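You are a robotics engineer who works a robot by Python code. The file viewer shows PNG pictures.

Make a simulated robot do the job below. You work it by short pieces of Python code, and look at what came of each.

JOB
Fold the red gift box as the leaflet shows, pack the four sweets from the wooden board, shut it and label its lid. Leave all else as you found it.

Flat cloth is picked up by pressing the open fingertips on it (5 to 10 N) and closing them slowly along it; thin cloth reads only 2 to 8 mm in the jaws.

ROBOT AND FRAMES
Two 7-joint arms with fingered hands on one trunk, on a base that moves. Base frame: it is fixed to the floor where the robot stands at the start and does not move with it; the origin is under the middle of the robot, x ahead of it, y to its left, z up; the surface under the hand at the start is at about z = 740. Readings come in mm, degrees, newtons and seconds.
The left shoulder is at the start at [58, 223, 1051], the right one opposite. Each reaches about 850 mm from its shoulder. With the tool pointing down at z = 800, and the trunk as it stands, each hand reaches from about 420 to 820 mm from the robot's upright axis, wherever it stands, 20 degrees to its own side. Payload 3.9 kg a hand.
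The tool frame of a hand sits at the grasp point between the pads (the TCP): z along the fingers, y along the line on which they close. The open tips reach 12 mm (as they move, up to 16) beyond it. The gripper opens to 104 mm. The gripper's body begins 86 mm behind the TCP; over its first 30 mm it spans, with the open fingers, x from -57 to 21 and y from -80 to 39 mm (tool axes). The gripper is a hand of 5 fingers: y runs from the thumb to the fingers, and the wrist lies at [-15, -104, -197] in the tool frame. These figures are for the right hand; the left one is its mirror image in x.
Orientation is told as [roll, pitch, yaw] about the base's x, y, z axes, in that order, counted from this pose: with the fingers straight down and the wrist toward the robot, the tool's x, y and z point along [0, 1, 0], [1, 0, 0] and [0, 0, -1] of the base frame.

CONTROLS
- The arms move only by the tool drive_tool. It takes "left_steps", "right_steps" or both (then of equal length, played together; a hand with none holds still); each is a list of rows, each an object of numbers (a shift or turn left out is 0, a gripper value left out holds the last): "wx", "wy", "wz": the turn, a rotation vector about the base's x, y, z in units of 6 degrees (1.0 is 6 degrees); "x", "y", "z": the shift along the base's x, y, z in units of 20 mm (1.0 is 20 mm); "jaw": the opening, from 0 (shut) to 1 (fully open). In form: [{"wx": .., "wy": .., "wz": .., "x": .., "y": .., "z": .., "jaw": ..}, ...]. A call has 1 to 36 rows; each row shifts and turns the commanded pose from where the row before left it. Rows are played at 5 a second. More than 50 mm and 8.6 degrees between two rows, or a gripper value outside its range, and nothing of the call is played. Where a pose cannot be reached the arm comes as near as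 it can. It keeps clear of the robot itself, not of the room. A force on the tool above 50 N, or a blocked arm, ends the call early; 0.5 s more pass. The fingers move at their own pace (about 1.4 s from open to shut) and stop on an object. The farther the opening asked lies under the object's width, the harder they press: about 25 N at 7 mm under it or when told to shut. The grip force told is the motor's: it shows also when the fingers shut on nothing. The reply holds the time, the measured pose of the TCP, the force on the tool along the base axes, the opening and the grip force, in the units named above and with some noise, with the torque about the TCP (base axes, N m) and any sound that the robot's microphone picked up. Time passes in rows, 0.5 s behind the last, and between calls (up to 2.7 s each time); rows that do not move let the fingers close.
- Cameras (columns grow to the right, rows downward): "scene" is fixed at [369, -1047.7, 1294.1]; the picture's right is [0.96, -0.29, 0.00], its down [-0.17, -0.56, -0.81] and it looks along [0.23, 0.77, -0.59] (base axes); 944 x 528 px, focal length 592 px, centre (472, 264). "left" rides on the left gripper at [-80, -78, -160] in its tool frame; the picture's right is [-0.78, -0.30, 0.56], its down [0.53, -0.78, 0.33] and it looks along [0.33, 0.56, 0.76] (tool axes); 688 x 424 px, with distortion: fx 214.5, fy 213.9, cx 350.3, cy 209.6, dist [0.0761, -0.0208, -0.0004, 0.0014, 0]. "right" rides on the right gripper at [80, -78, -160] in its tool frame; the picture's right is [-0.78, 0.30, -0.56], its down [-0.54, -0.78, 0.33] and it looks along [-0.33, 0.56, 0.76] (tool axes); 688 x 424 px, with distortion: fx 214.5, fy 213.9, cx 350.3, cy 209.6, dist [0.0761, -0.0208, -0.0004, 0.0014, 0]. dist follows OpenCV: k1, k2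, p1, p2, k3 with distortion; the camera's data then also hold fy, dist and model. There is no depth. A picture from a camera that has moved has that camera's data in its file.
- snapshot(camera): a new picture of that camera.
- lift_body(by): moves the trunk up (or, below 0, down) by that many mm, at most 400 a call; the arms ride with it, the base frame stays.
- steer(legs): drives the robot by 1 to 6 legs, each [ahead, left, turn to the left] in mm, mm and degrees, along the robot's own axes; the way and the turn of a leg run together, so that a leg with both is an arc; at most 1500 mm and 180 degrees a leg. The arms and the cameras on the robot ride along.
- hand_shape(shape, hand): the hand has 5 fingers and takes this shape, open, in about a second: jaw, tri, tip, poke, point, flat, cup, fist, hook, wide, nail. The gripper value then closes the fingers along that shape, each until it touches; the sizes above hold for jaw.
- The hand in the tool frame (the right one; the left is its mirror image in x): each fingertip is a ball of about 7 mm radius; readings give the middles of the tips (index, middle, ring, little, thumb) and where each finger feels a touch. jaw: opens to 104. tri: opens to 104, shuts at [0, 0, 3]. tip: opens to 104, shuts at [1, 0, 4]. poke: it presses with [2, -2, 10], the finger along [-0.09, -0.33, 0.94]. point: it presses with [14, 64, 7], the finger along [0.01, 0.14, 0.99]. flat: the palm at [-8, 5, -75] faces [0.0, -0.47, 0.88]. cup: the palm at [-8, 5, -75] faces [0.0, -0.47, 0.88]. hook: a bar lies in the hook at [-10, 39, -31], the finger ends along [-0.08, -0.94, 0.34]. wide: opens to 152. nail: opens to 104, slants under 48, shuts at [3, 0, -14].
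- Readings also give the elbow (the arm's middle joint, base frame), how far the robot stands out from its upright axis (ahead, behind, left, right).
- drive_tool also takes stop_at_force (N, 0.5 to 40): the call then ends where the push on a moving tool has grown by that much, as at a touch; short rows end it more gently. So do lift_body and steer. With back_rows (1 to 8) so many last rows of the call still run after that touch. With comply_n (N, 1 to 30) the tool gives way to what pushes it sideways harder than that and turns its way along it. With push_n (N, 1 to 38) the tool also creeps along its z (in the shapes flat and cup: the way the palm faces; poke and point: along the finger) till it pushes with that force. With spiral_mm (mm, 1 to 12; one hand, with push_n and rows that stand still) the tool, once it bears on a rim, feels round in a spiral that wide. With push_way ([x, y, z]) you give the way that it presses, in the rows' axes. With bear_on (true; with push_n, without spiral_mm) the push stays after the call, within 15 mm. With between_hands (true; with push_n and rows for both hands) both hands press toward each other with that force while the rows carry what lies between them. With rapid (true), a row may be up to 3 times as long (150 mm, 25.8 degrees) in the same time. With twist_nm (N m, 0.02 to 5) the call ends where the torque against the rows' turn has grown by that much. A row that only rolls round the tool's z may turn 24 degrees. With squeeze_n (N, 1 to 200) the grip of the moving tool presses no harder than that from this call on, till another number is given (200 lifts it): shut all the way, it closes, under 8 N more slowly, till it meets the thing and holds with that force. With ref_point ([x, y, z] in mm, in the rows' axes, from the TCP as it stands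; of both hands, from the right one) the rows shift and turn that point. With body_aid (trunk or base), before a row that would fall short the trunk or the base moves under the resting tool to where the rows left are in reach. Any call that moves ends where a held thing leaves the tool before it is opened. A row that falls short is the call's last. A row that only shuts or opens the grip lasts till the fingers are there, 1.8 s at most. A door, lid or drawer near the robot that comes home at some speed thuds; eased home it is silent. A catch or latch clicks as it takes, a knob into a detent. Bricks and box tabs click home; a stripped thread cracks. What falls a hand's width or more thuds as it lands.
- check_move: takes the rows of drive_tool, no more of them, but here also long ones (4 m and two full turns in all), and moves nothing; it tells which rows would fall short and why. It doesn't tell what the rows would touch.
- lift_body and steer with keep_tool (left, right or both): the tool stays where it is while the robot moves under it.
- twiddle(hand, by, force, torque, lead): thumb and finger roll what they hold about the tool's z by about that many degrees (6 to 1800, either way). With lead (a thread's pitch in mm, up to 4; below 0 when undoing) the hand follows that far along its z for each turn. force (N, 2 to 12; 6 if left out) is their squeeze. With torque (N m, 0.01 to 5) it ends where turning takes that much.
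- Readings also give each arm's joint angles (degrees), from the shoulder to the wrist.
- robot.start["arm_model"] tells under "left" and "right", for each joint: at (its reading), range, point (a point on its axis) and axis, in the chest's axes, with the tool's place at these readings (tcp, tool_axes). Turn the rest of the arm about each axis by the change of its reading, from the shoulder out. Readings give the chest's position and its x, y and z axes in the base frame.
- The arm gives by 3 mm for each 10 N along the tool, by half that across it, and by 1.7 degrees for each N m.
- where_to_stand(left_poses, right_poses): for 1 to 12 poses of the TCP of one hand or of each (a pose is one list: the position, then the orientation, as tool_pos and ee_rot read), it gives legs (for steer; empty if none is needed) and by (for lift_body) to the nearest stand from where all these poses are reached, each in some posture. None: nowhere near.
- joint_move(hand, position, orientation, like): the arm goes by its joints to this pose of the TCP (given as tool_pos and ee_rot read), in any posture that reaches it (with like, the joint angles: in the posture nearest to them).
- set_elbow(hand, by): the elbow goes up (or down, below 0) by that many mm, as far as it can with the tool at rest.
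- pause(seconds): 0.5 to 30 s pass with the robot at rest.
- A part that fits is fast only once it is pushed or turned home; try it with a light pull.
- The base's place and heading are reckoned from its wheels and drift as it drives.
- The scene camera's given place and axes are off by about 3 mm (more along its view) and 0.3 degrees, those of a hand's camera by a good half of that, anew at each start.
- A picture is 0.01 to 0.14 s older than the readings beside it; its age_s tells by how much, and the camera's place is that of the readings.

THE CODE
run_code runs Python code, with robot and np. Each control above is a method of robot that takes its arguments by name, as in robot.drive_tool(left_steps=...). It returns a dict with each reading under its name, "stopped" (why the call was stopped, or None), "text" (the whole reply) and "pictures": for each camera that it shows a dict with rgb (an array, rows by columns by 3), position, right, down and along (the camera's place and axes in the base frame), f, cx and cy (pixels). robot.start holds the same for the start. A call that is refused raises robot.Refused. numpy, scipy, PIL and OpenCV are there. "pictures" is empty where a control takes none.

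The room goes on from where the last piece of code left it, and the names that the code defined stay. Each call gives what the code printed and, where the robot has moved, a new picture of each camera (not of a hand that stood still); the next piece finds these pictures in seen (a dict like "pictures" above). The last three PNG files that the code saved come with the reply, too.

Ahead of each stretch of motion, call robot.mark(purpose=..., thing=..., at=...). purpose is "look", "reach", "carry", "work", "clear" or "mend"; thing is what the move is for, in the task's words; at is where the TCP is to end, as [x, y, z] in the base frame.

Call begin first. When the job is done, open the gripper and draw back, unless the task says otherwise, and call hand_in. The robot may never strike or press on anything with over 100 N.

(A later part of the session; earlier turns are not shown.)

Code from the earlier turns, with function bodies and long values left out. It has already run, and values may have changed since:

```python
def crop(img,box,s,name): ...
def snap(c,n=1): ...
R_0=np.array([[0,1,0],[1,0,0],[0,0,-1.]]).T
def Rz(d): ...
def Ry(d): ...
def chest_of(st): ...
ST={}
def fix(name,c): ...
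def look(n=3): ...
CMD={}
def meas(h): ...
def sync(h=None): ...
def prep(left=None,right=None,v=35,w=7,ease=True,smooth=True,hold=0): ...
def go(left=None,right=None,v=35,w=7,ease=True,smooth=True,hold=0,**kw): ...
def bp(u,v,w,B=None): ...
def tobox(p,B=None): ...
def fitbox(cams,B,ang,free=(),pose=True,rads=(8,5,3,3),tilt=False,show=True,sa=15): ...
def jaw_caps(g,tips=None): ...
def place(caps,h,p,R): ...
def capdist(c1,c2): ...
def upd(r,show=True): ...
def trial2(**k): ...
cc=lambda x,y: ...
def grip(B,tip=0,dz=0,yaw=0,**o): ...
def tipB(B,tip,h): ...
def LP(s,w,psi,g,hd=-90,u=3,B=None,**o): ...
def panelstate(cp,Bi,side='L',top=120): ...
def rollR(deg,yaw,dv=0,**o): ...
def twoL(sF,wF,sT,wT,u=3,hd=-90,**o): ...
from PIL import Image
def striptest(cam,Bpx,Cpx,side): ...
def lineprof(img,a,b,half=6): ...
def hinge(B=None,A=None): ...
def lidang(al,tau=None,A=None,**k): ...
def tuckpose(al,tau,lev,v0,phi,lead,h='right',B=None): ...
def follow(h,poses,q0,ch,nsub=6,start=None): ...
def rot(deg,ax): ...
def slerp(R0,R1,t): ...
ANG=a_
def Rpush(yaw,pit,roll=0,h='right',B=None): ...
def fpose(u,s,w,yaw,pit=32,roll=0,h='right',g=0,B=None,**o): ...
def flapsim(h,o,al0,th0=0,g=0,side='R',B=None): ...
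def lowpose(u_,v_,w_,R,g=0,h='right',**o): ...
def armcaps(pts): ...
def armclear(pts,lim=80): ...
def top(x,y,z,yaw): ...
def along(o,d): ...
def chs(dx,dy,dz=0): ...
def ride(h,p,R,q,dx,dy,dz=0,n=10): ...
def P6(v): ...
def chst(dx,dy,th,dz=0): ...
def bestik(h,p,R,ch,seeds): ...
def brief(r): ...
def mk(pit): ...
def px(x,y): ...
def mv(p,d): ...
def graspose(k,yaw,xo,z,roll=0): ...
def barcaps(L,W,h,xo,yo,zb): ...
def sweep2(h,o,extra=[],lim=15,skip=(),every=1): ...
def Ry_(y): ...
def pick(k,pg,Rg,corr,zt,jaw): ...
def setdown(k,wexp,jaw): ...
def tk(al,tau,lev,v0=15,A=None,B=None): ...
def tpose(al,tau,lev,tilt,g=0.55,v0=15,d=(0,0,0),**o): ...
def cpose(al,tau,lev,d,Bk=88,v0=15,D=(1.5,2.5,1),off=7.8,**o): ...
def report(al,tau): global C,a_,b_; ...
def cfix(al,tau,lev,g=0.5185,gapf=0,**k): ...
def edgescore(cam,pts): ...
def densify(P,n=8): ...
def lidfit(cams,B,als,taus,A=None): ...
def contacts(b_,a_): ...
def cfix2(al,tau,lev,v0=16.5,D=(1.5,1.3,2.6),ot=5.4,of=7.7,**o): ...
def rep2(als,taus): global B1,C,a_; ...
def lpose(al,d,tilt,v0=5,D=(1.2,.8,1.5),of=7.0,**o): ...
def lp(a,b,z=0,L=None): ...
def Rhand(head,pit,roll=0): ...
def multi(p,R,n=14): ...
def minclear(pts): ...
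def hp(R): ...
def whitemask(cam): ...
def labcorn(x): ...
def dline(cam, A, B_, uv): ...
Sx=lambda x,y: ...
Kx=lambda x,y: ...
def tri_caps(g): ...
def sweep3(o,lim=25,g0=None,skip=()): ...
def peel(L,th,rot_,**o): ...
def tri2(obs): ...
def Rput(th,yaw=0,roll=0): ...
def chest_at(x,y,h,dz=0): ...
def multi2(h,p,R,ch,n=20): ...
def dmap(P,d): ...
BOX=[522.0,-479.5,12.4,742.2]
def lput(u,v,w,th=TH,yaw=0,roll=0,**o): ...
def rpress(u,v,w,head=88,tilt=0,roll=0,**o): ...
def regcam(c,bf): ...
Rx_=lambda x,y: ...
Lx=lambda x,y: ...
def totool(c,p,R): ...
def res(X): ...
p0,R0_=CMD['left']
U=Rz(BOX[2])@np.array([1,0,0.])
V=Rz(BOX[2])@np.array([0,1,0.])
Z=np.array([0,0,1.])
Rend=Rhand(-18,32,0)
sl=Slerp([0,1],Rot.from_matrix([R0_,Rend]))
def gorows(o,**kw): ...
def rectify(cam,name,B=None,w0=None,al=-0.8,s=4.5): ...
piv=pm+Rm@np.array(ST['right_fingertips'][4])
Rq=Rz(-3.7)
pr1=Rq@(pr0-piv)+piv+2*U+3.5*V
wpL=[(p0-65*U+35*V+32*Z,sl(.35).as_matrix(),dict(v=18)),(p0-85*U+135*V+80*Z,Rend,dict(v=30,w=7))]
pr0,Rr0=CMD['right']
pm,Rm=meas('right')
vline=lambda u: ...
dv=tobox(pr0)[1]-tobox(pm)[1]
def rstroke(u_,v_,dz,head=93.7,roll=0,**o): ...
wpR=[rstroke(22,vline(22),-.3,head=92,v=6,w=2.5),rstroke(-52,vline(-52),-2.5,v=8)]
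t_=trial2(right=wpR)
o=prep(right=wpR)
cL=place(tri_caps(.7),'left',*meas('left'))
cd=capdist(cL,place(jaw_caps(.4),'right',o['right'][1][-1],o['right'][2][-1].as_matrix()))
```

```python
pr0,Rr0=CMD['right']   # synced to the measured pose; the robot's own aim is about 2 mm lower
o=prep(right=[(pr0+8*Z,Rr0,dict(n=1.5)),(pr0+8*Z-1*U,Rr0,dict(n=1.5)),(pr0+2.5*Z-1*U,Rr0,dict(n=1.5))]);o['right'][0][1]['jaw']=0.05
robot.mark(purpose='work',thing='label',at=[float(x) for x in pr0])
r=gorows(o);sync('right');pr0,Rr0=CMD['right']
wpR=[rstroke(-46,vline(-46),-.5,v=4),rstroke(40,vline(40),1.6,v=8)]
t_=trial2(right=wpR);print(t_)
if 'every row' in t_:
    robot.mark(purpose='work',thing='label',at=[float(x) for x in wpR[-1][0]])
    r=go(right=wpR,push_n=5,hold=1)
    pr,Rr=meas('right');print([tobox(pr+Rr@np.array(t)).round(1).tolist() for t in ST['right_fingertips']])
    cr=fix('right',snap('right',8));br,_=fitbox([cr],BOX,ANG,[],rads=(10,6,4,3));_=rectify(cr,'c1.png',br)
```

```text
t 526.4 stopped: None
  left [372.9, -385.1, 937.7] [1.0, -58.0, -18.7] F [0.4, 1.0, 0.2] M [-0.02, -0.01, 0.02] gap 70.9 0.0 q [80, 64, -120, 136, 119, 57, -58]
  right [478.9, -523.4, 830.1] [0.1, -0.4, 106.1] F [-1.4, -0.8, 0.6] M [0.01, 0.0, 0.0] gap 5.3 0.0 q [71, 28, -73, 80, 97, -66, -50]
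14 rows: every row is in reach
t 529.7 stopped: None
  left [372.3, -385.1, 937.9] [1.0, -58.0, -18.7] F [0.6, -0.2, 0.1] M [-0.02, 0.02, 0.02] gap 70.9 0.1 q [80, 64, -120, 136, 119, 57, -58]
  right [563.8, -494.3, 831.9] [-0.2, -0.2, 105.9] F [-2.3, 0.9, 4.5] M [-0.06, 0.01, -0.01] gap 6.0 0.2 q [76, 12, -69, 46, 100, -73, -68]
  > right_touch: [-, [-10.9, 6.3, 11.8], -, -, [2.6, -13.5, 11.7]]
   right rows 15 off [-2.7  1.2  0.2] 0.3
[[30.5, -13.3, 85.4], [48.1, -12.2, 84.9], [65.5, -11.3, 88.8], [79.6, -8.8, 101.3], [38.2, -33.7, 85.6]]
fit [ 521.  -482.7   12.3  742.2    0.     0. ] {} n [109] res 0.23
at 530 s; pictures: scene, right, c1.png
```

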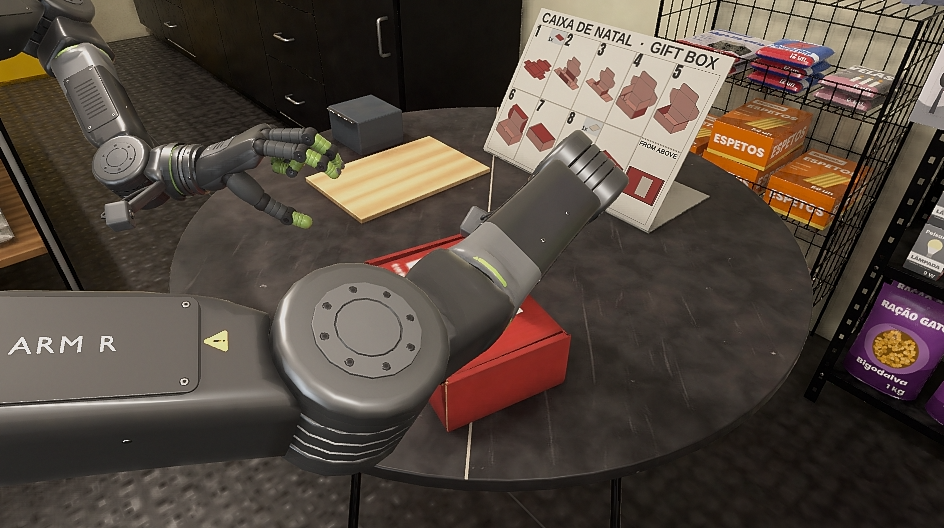

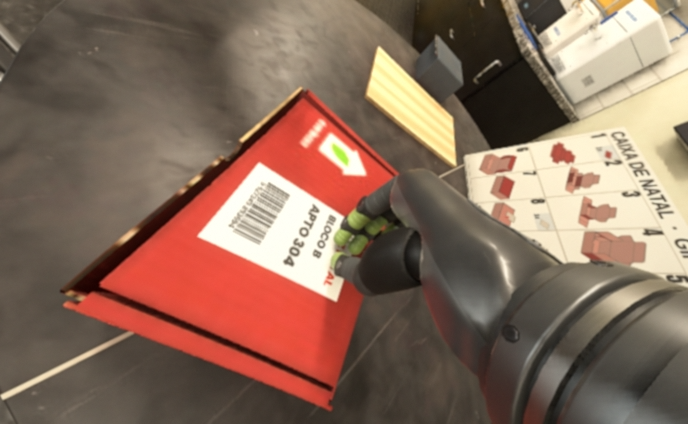

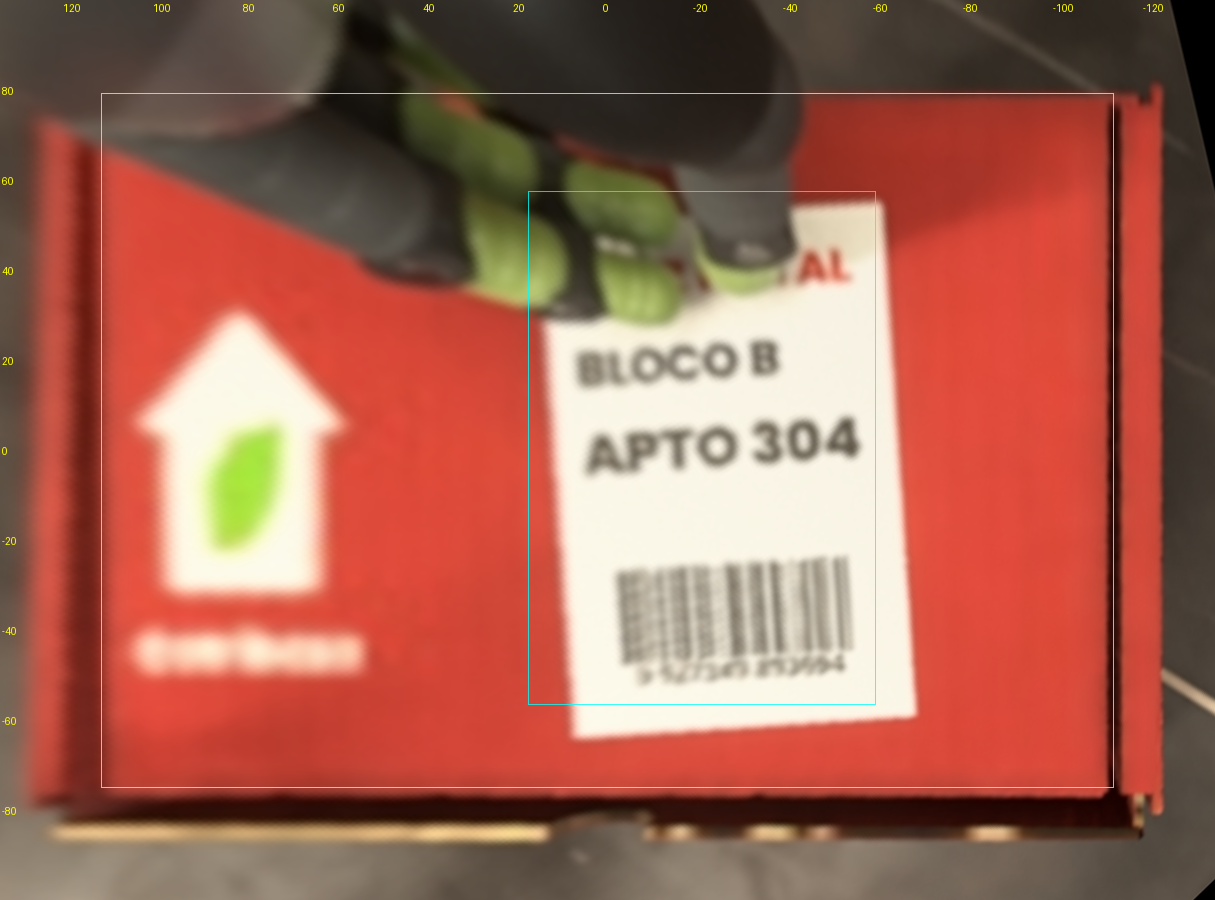

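```python
pr0,Rr0=CMD['right']
wpR=[(pr0+42*Z-8*V,Rr0,dict(v=18)),(np.array([520,-600,930.]),Rhand(75,80),dict(v=32,w=8)),(np.array([470,-700,945.]),Rhand(45,66),dict(v=32,w=8))]
pl0,Rl0=CMD['left'];wpL=[(pl0+np.array([0,45,25.]),Rl0,dict(v=10))]
o=prep(left=wpL,right=wpR);o['right'][0][2]['jaw']=1.0;o['left'][0][2]['jaw']=1.0
t_=robot.check_move(**{h+'_steps':o[h][0] for h in o})['text'];print(t_[:100])
fw=follow('right',[(w_[0],w_[1]) for w_ in wpR],np.array(ST['right_joint angles']),chest_of(ST))
for q,wv,pts in fw: print(q.round().astype(int),round(wv,1),pts[3].round(),armclear(pts))
if 'every row' in t_:
    robot.mark(purpose='clear',thing='gift box',at=[float(x) for x in wpR[-1][0]])
    r=gorows(o)
    C=look(6);crop(C['scene']['rgb'],(330,200,610,450),4,'c1.png')
    crop(C['left']['rgb'],(360,180,688,424),3.5,'c2.png');crop(C['right']['rgb'],(100,40,460,330),3.5,'c3.png')
```

```text
every row is in reach
left fingertips at the last pose, as now bent (base frame): [[395.0, -359.0, 9
[ 79  14 -67  50 100 -77 -65] 0.0 [ 378. -796. 1058.] {}
[ 70  47 -62  98  91 -57 -21] 0.0 [ 323. -977. 1051.] {}
[ 52  77 -56 130  51 -34  33] 0.0 [  199. -1094.  1085.] {}
t 533.2 stopped: None
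  left [372.0, -342.5, 962.0] [1.0, -58.0, -18.9] F [-0.1, 0.3, -0.5] M [0.02, -0.02, 0.02] gap 96.2 0.1 q [85, 75, -118, 136, 117, 46, -52]
  right [471.2, -699.5, 943.4] [0.2, -24.0, 45.1] F [0.2, 0.4, 0.4] M [0.0, -0.02, 0.0] gap 96.4 0.0 q [53, 76, -56, 130, 50, -34, 33]
at 536 s; pictures: scene, right, left, c1.png, c2.png, c3.png
```

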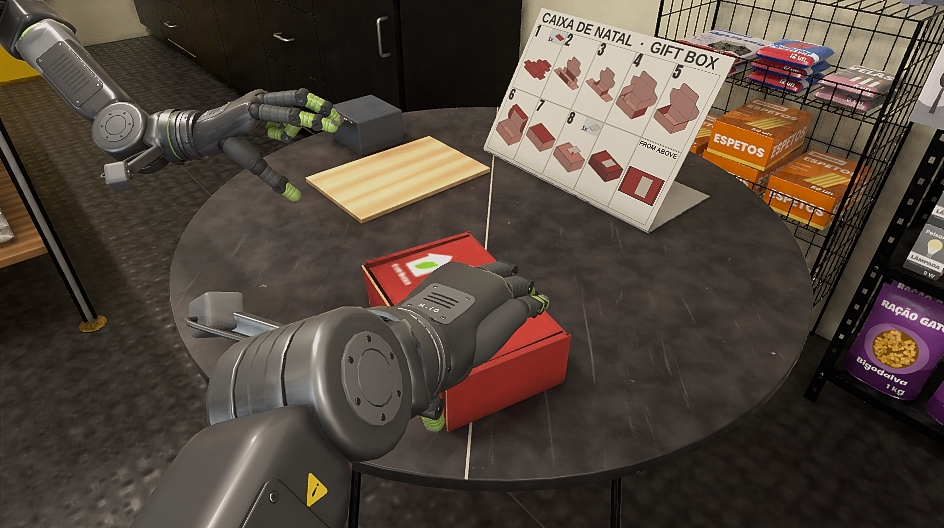

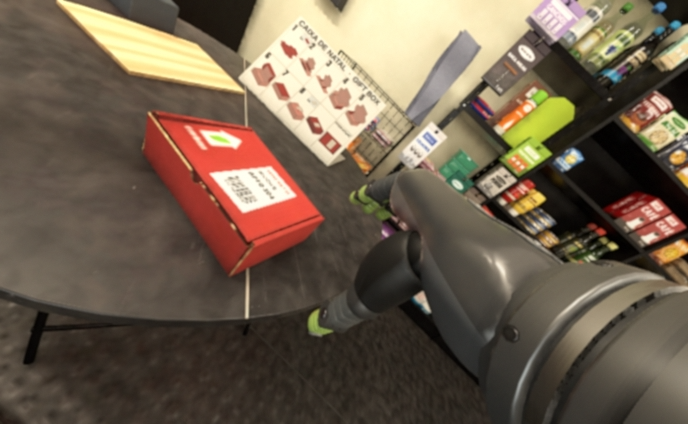

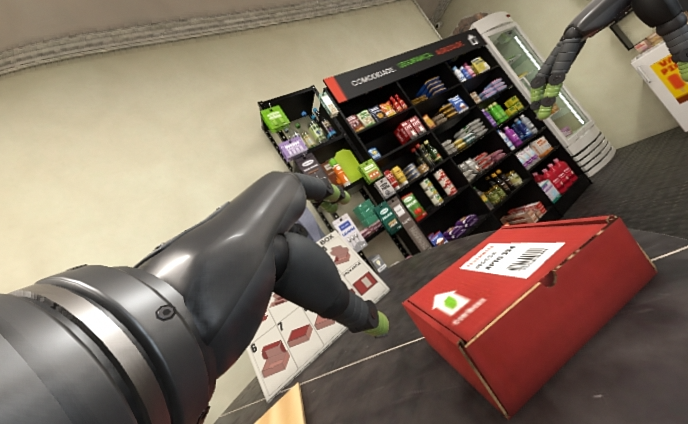

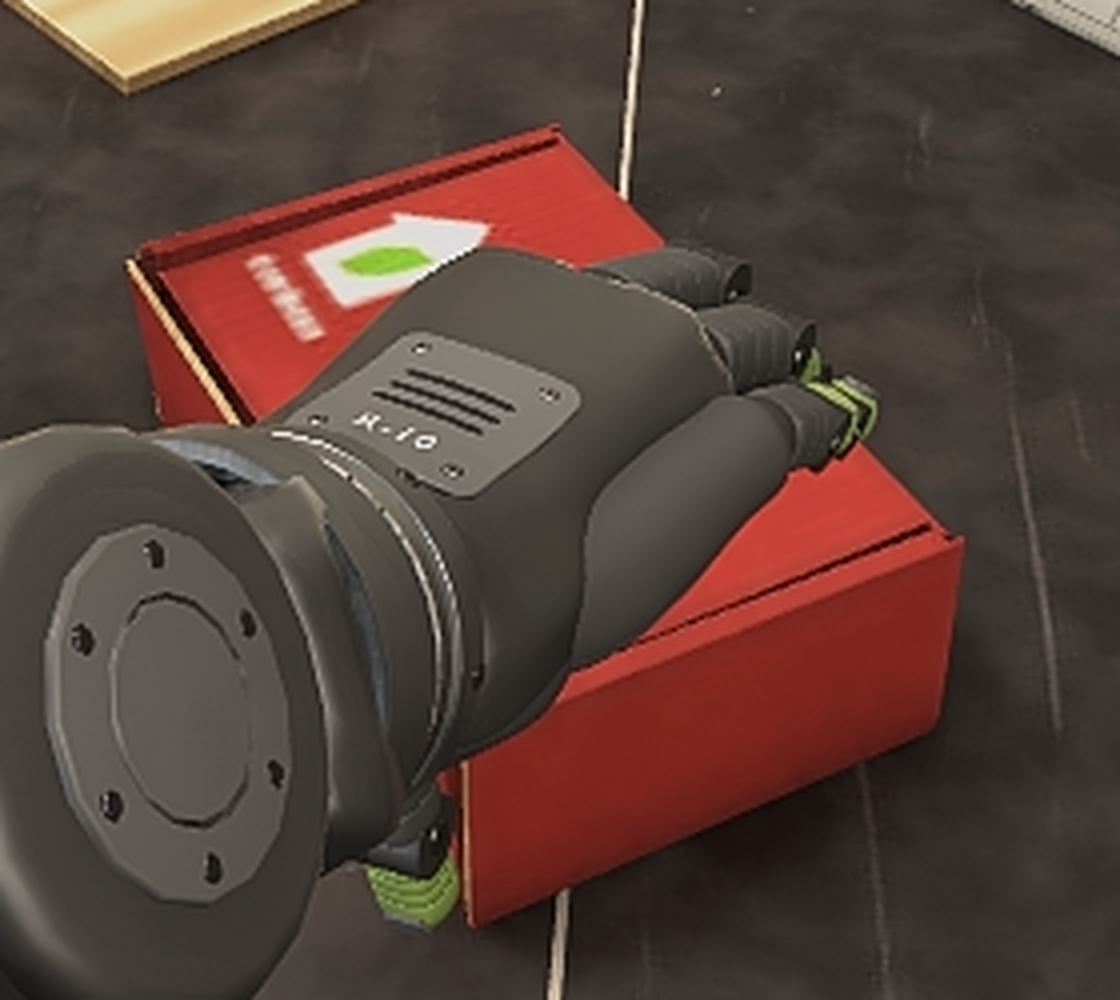

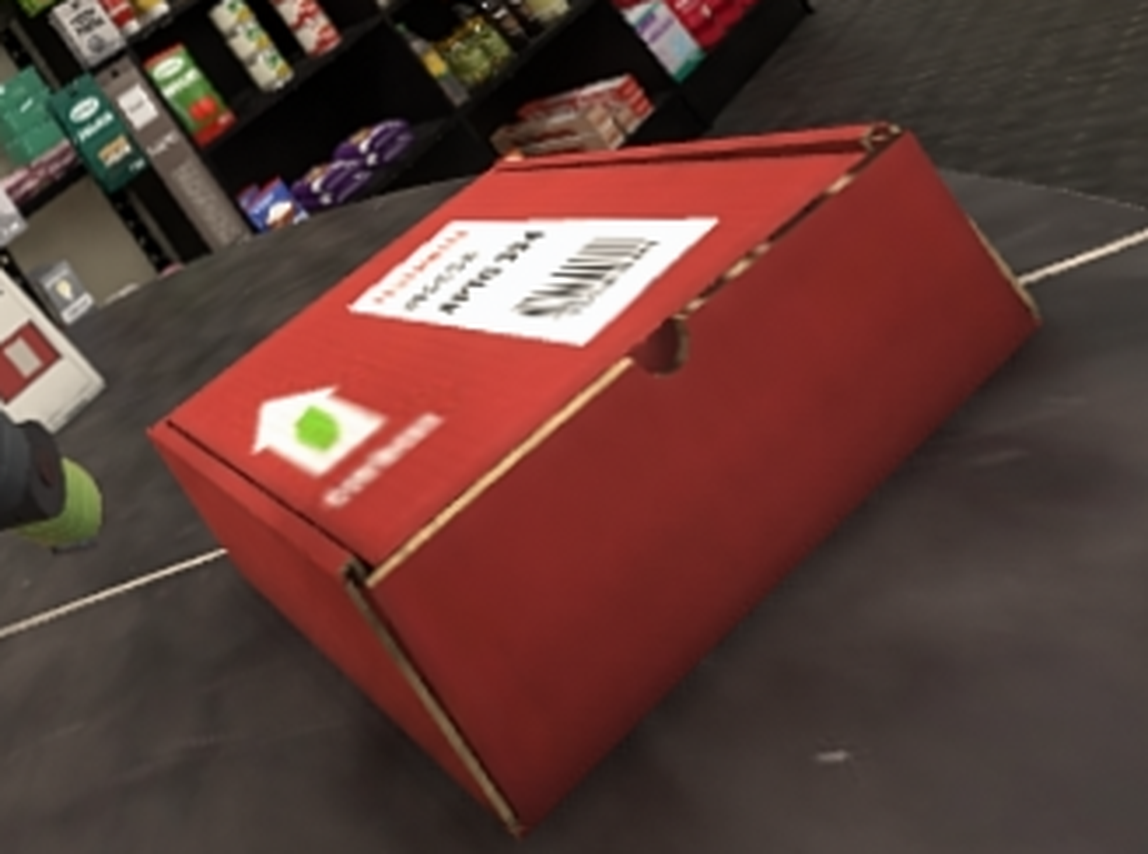

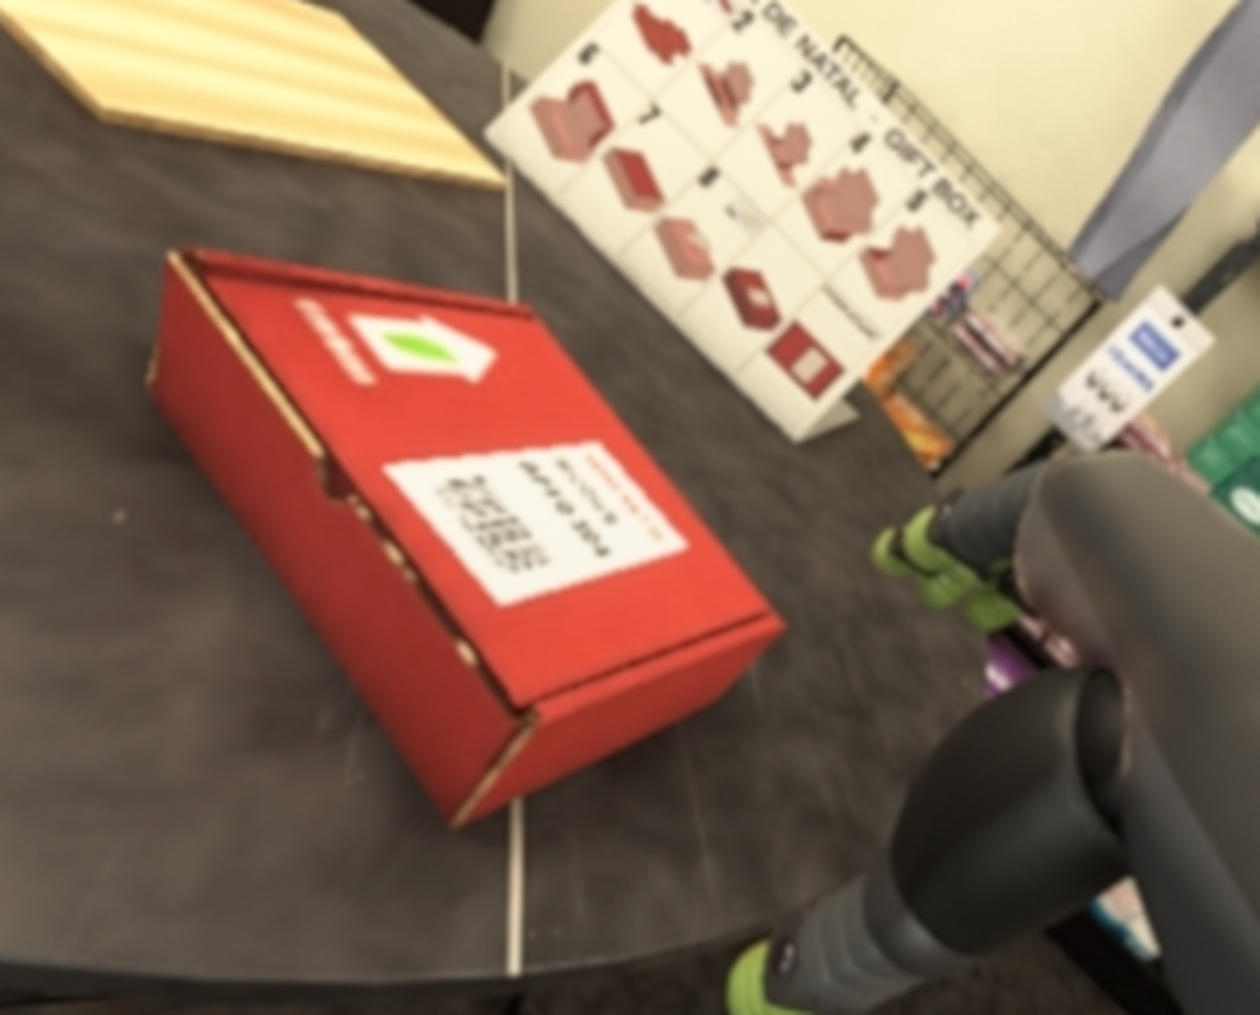

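```python
A0=C['right']['rgb'].astype(float);L0=C['left']['rgb'].astype(float)
r=upd(robot.pause(seconds=5))
C2=look(6)
d=np.abs(C2['left']['rgb'].astype(float)-L0).max(2)[200:424,390:670];print('left cam change on box: mean',d.mean().round(2),'99%',np.percentile(d,99).round(1))
s0=robot.start['pictures']['scene']['rgb'];s1=C2['scene']['rgb']
Image.fromarray(np.vstack([s0[:300,150:],s1[:300,150:]])).resize((1350,1020),Image.LANCZOS).save('c1.png')
crop(C2['left']['rgb'],(360,180,688,424),3.5,'c2.png')
```

```text
t 543.3 stopped: None
  left [372.0, -342.5, 962.0] [1.0, -58.0, -18.9] F [0.4, -0.2, 0.2] M [0.0, -0.01, 0.03] gap 96.2 0.1 q [85, 75, -118, 136, 117, 46, -52]
  right [471.2, -699.6, 943.2] [0.2, -24.0, 45.1] F [0.4, 0.8, -0.6] M [-0.03, -0.01, 0.0] gap 96.4 0.1 q [53, 76, -56, 130, 50, -34, 33]
  > left_mean force: [0.09, 0.04, -0.03]
  > right_mean force: [0.06, -0.04, -0.02]
left cam change on box: mean 0.92 99% 3.0
at 547 s; pictures: scene, c1.png, c2.png
```

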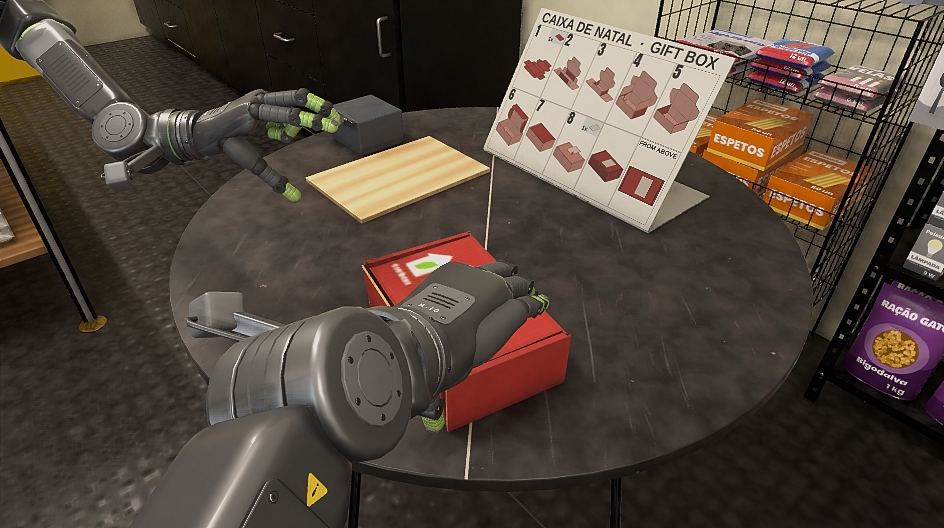

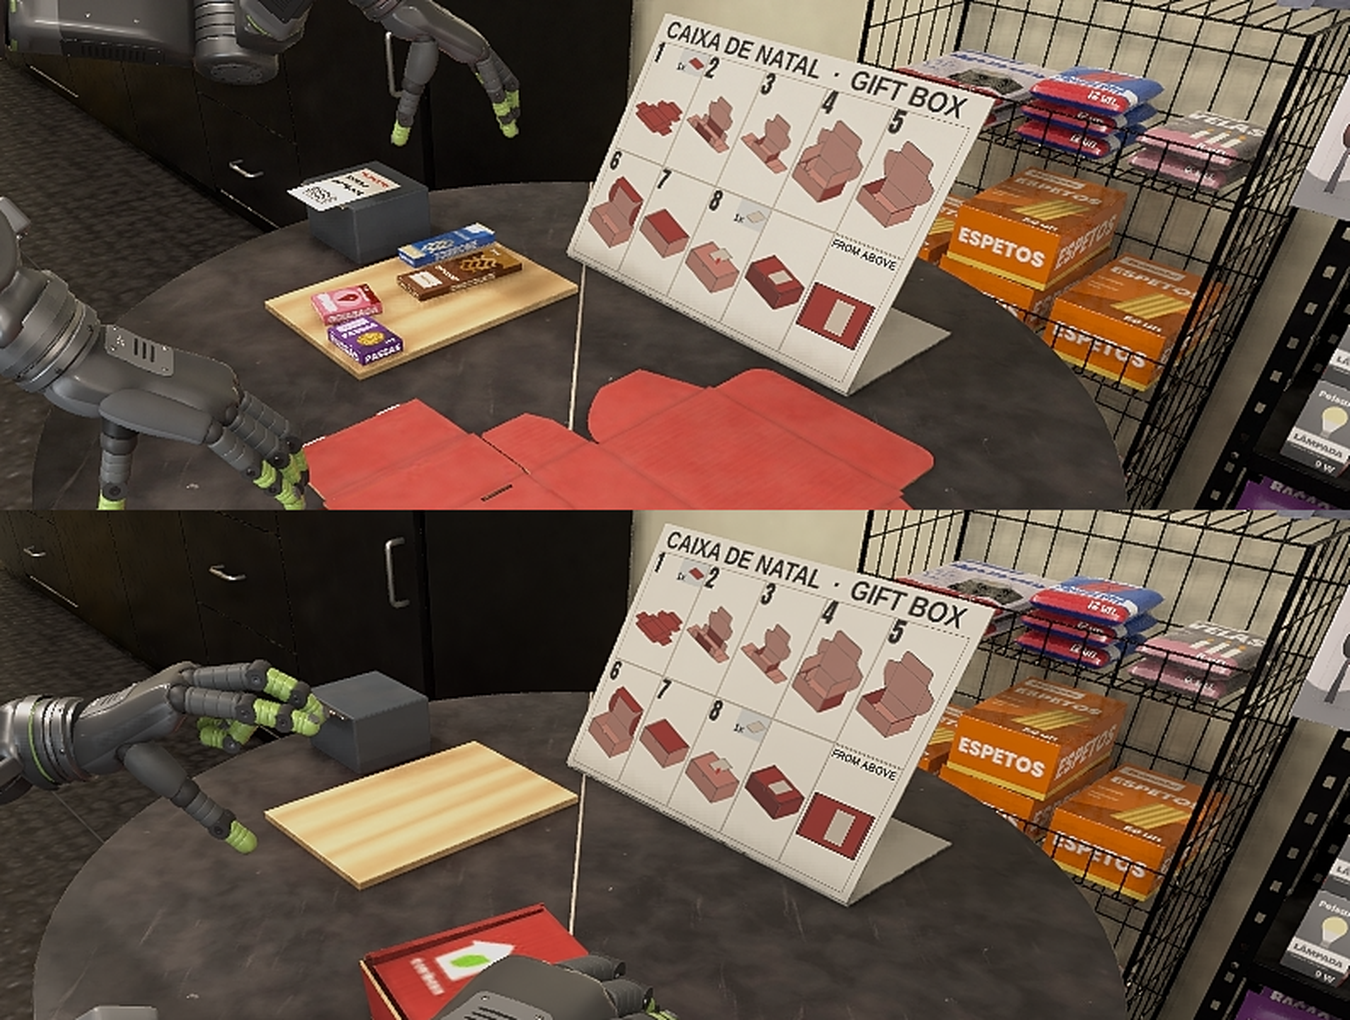

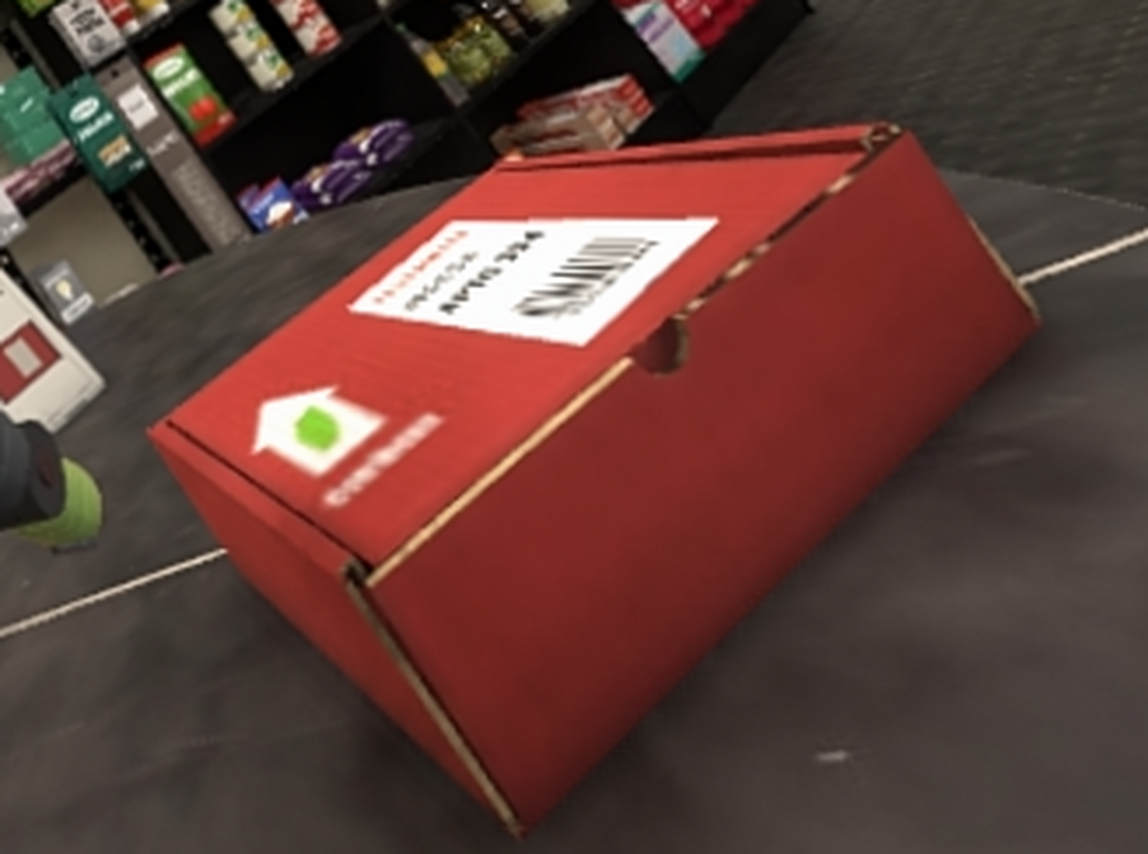

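Request:
hand_in()

```text
Handed in.
```

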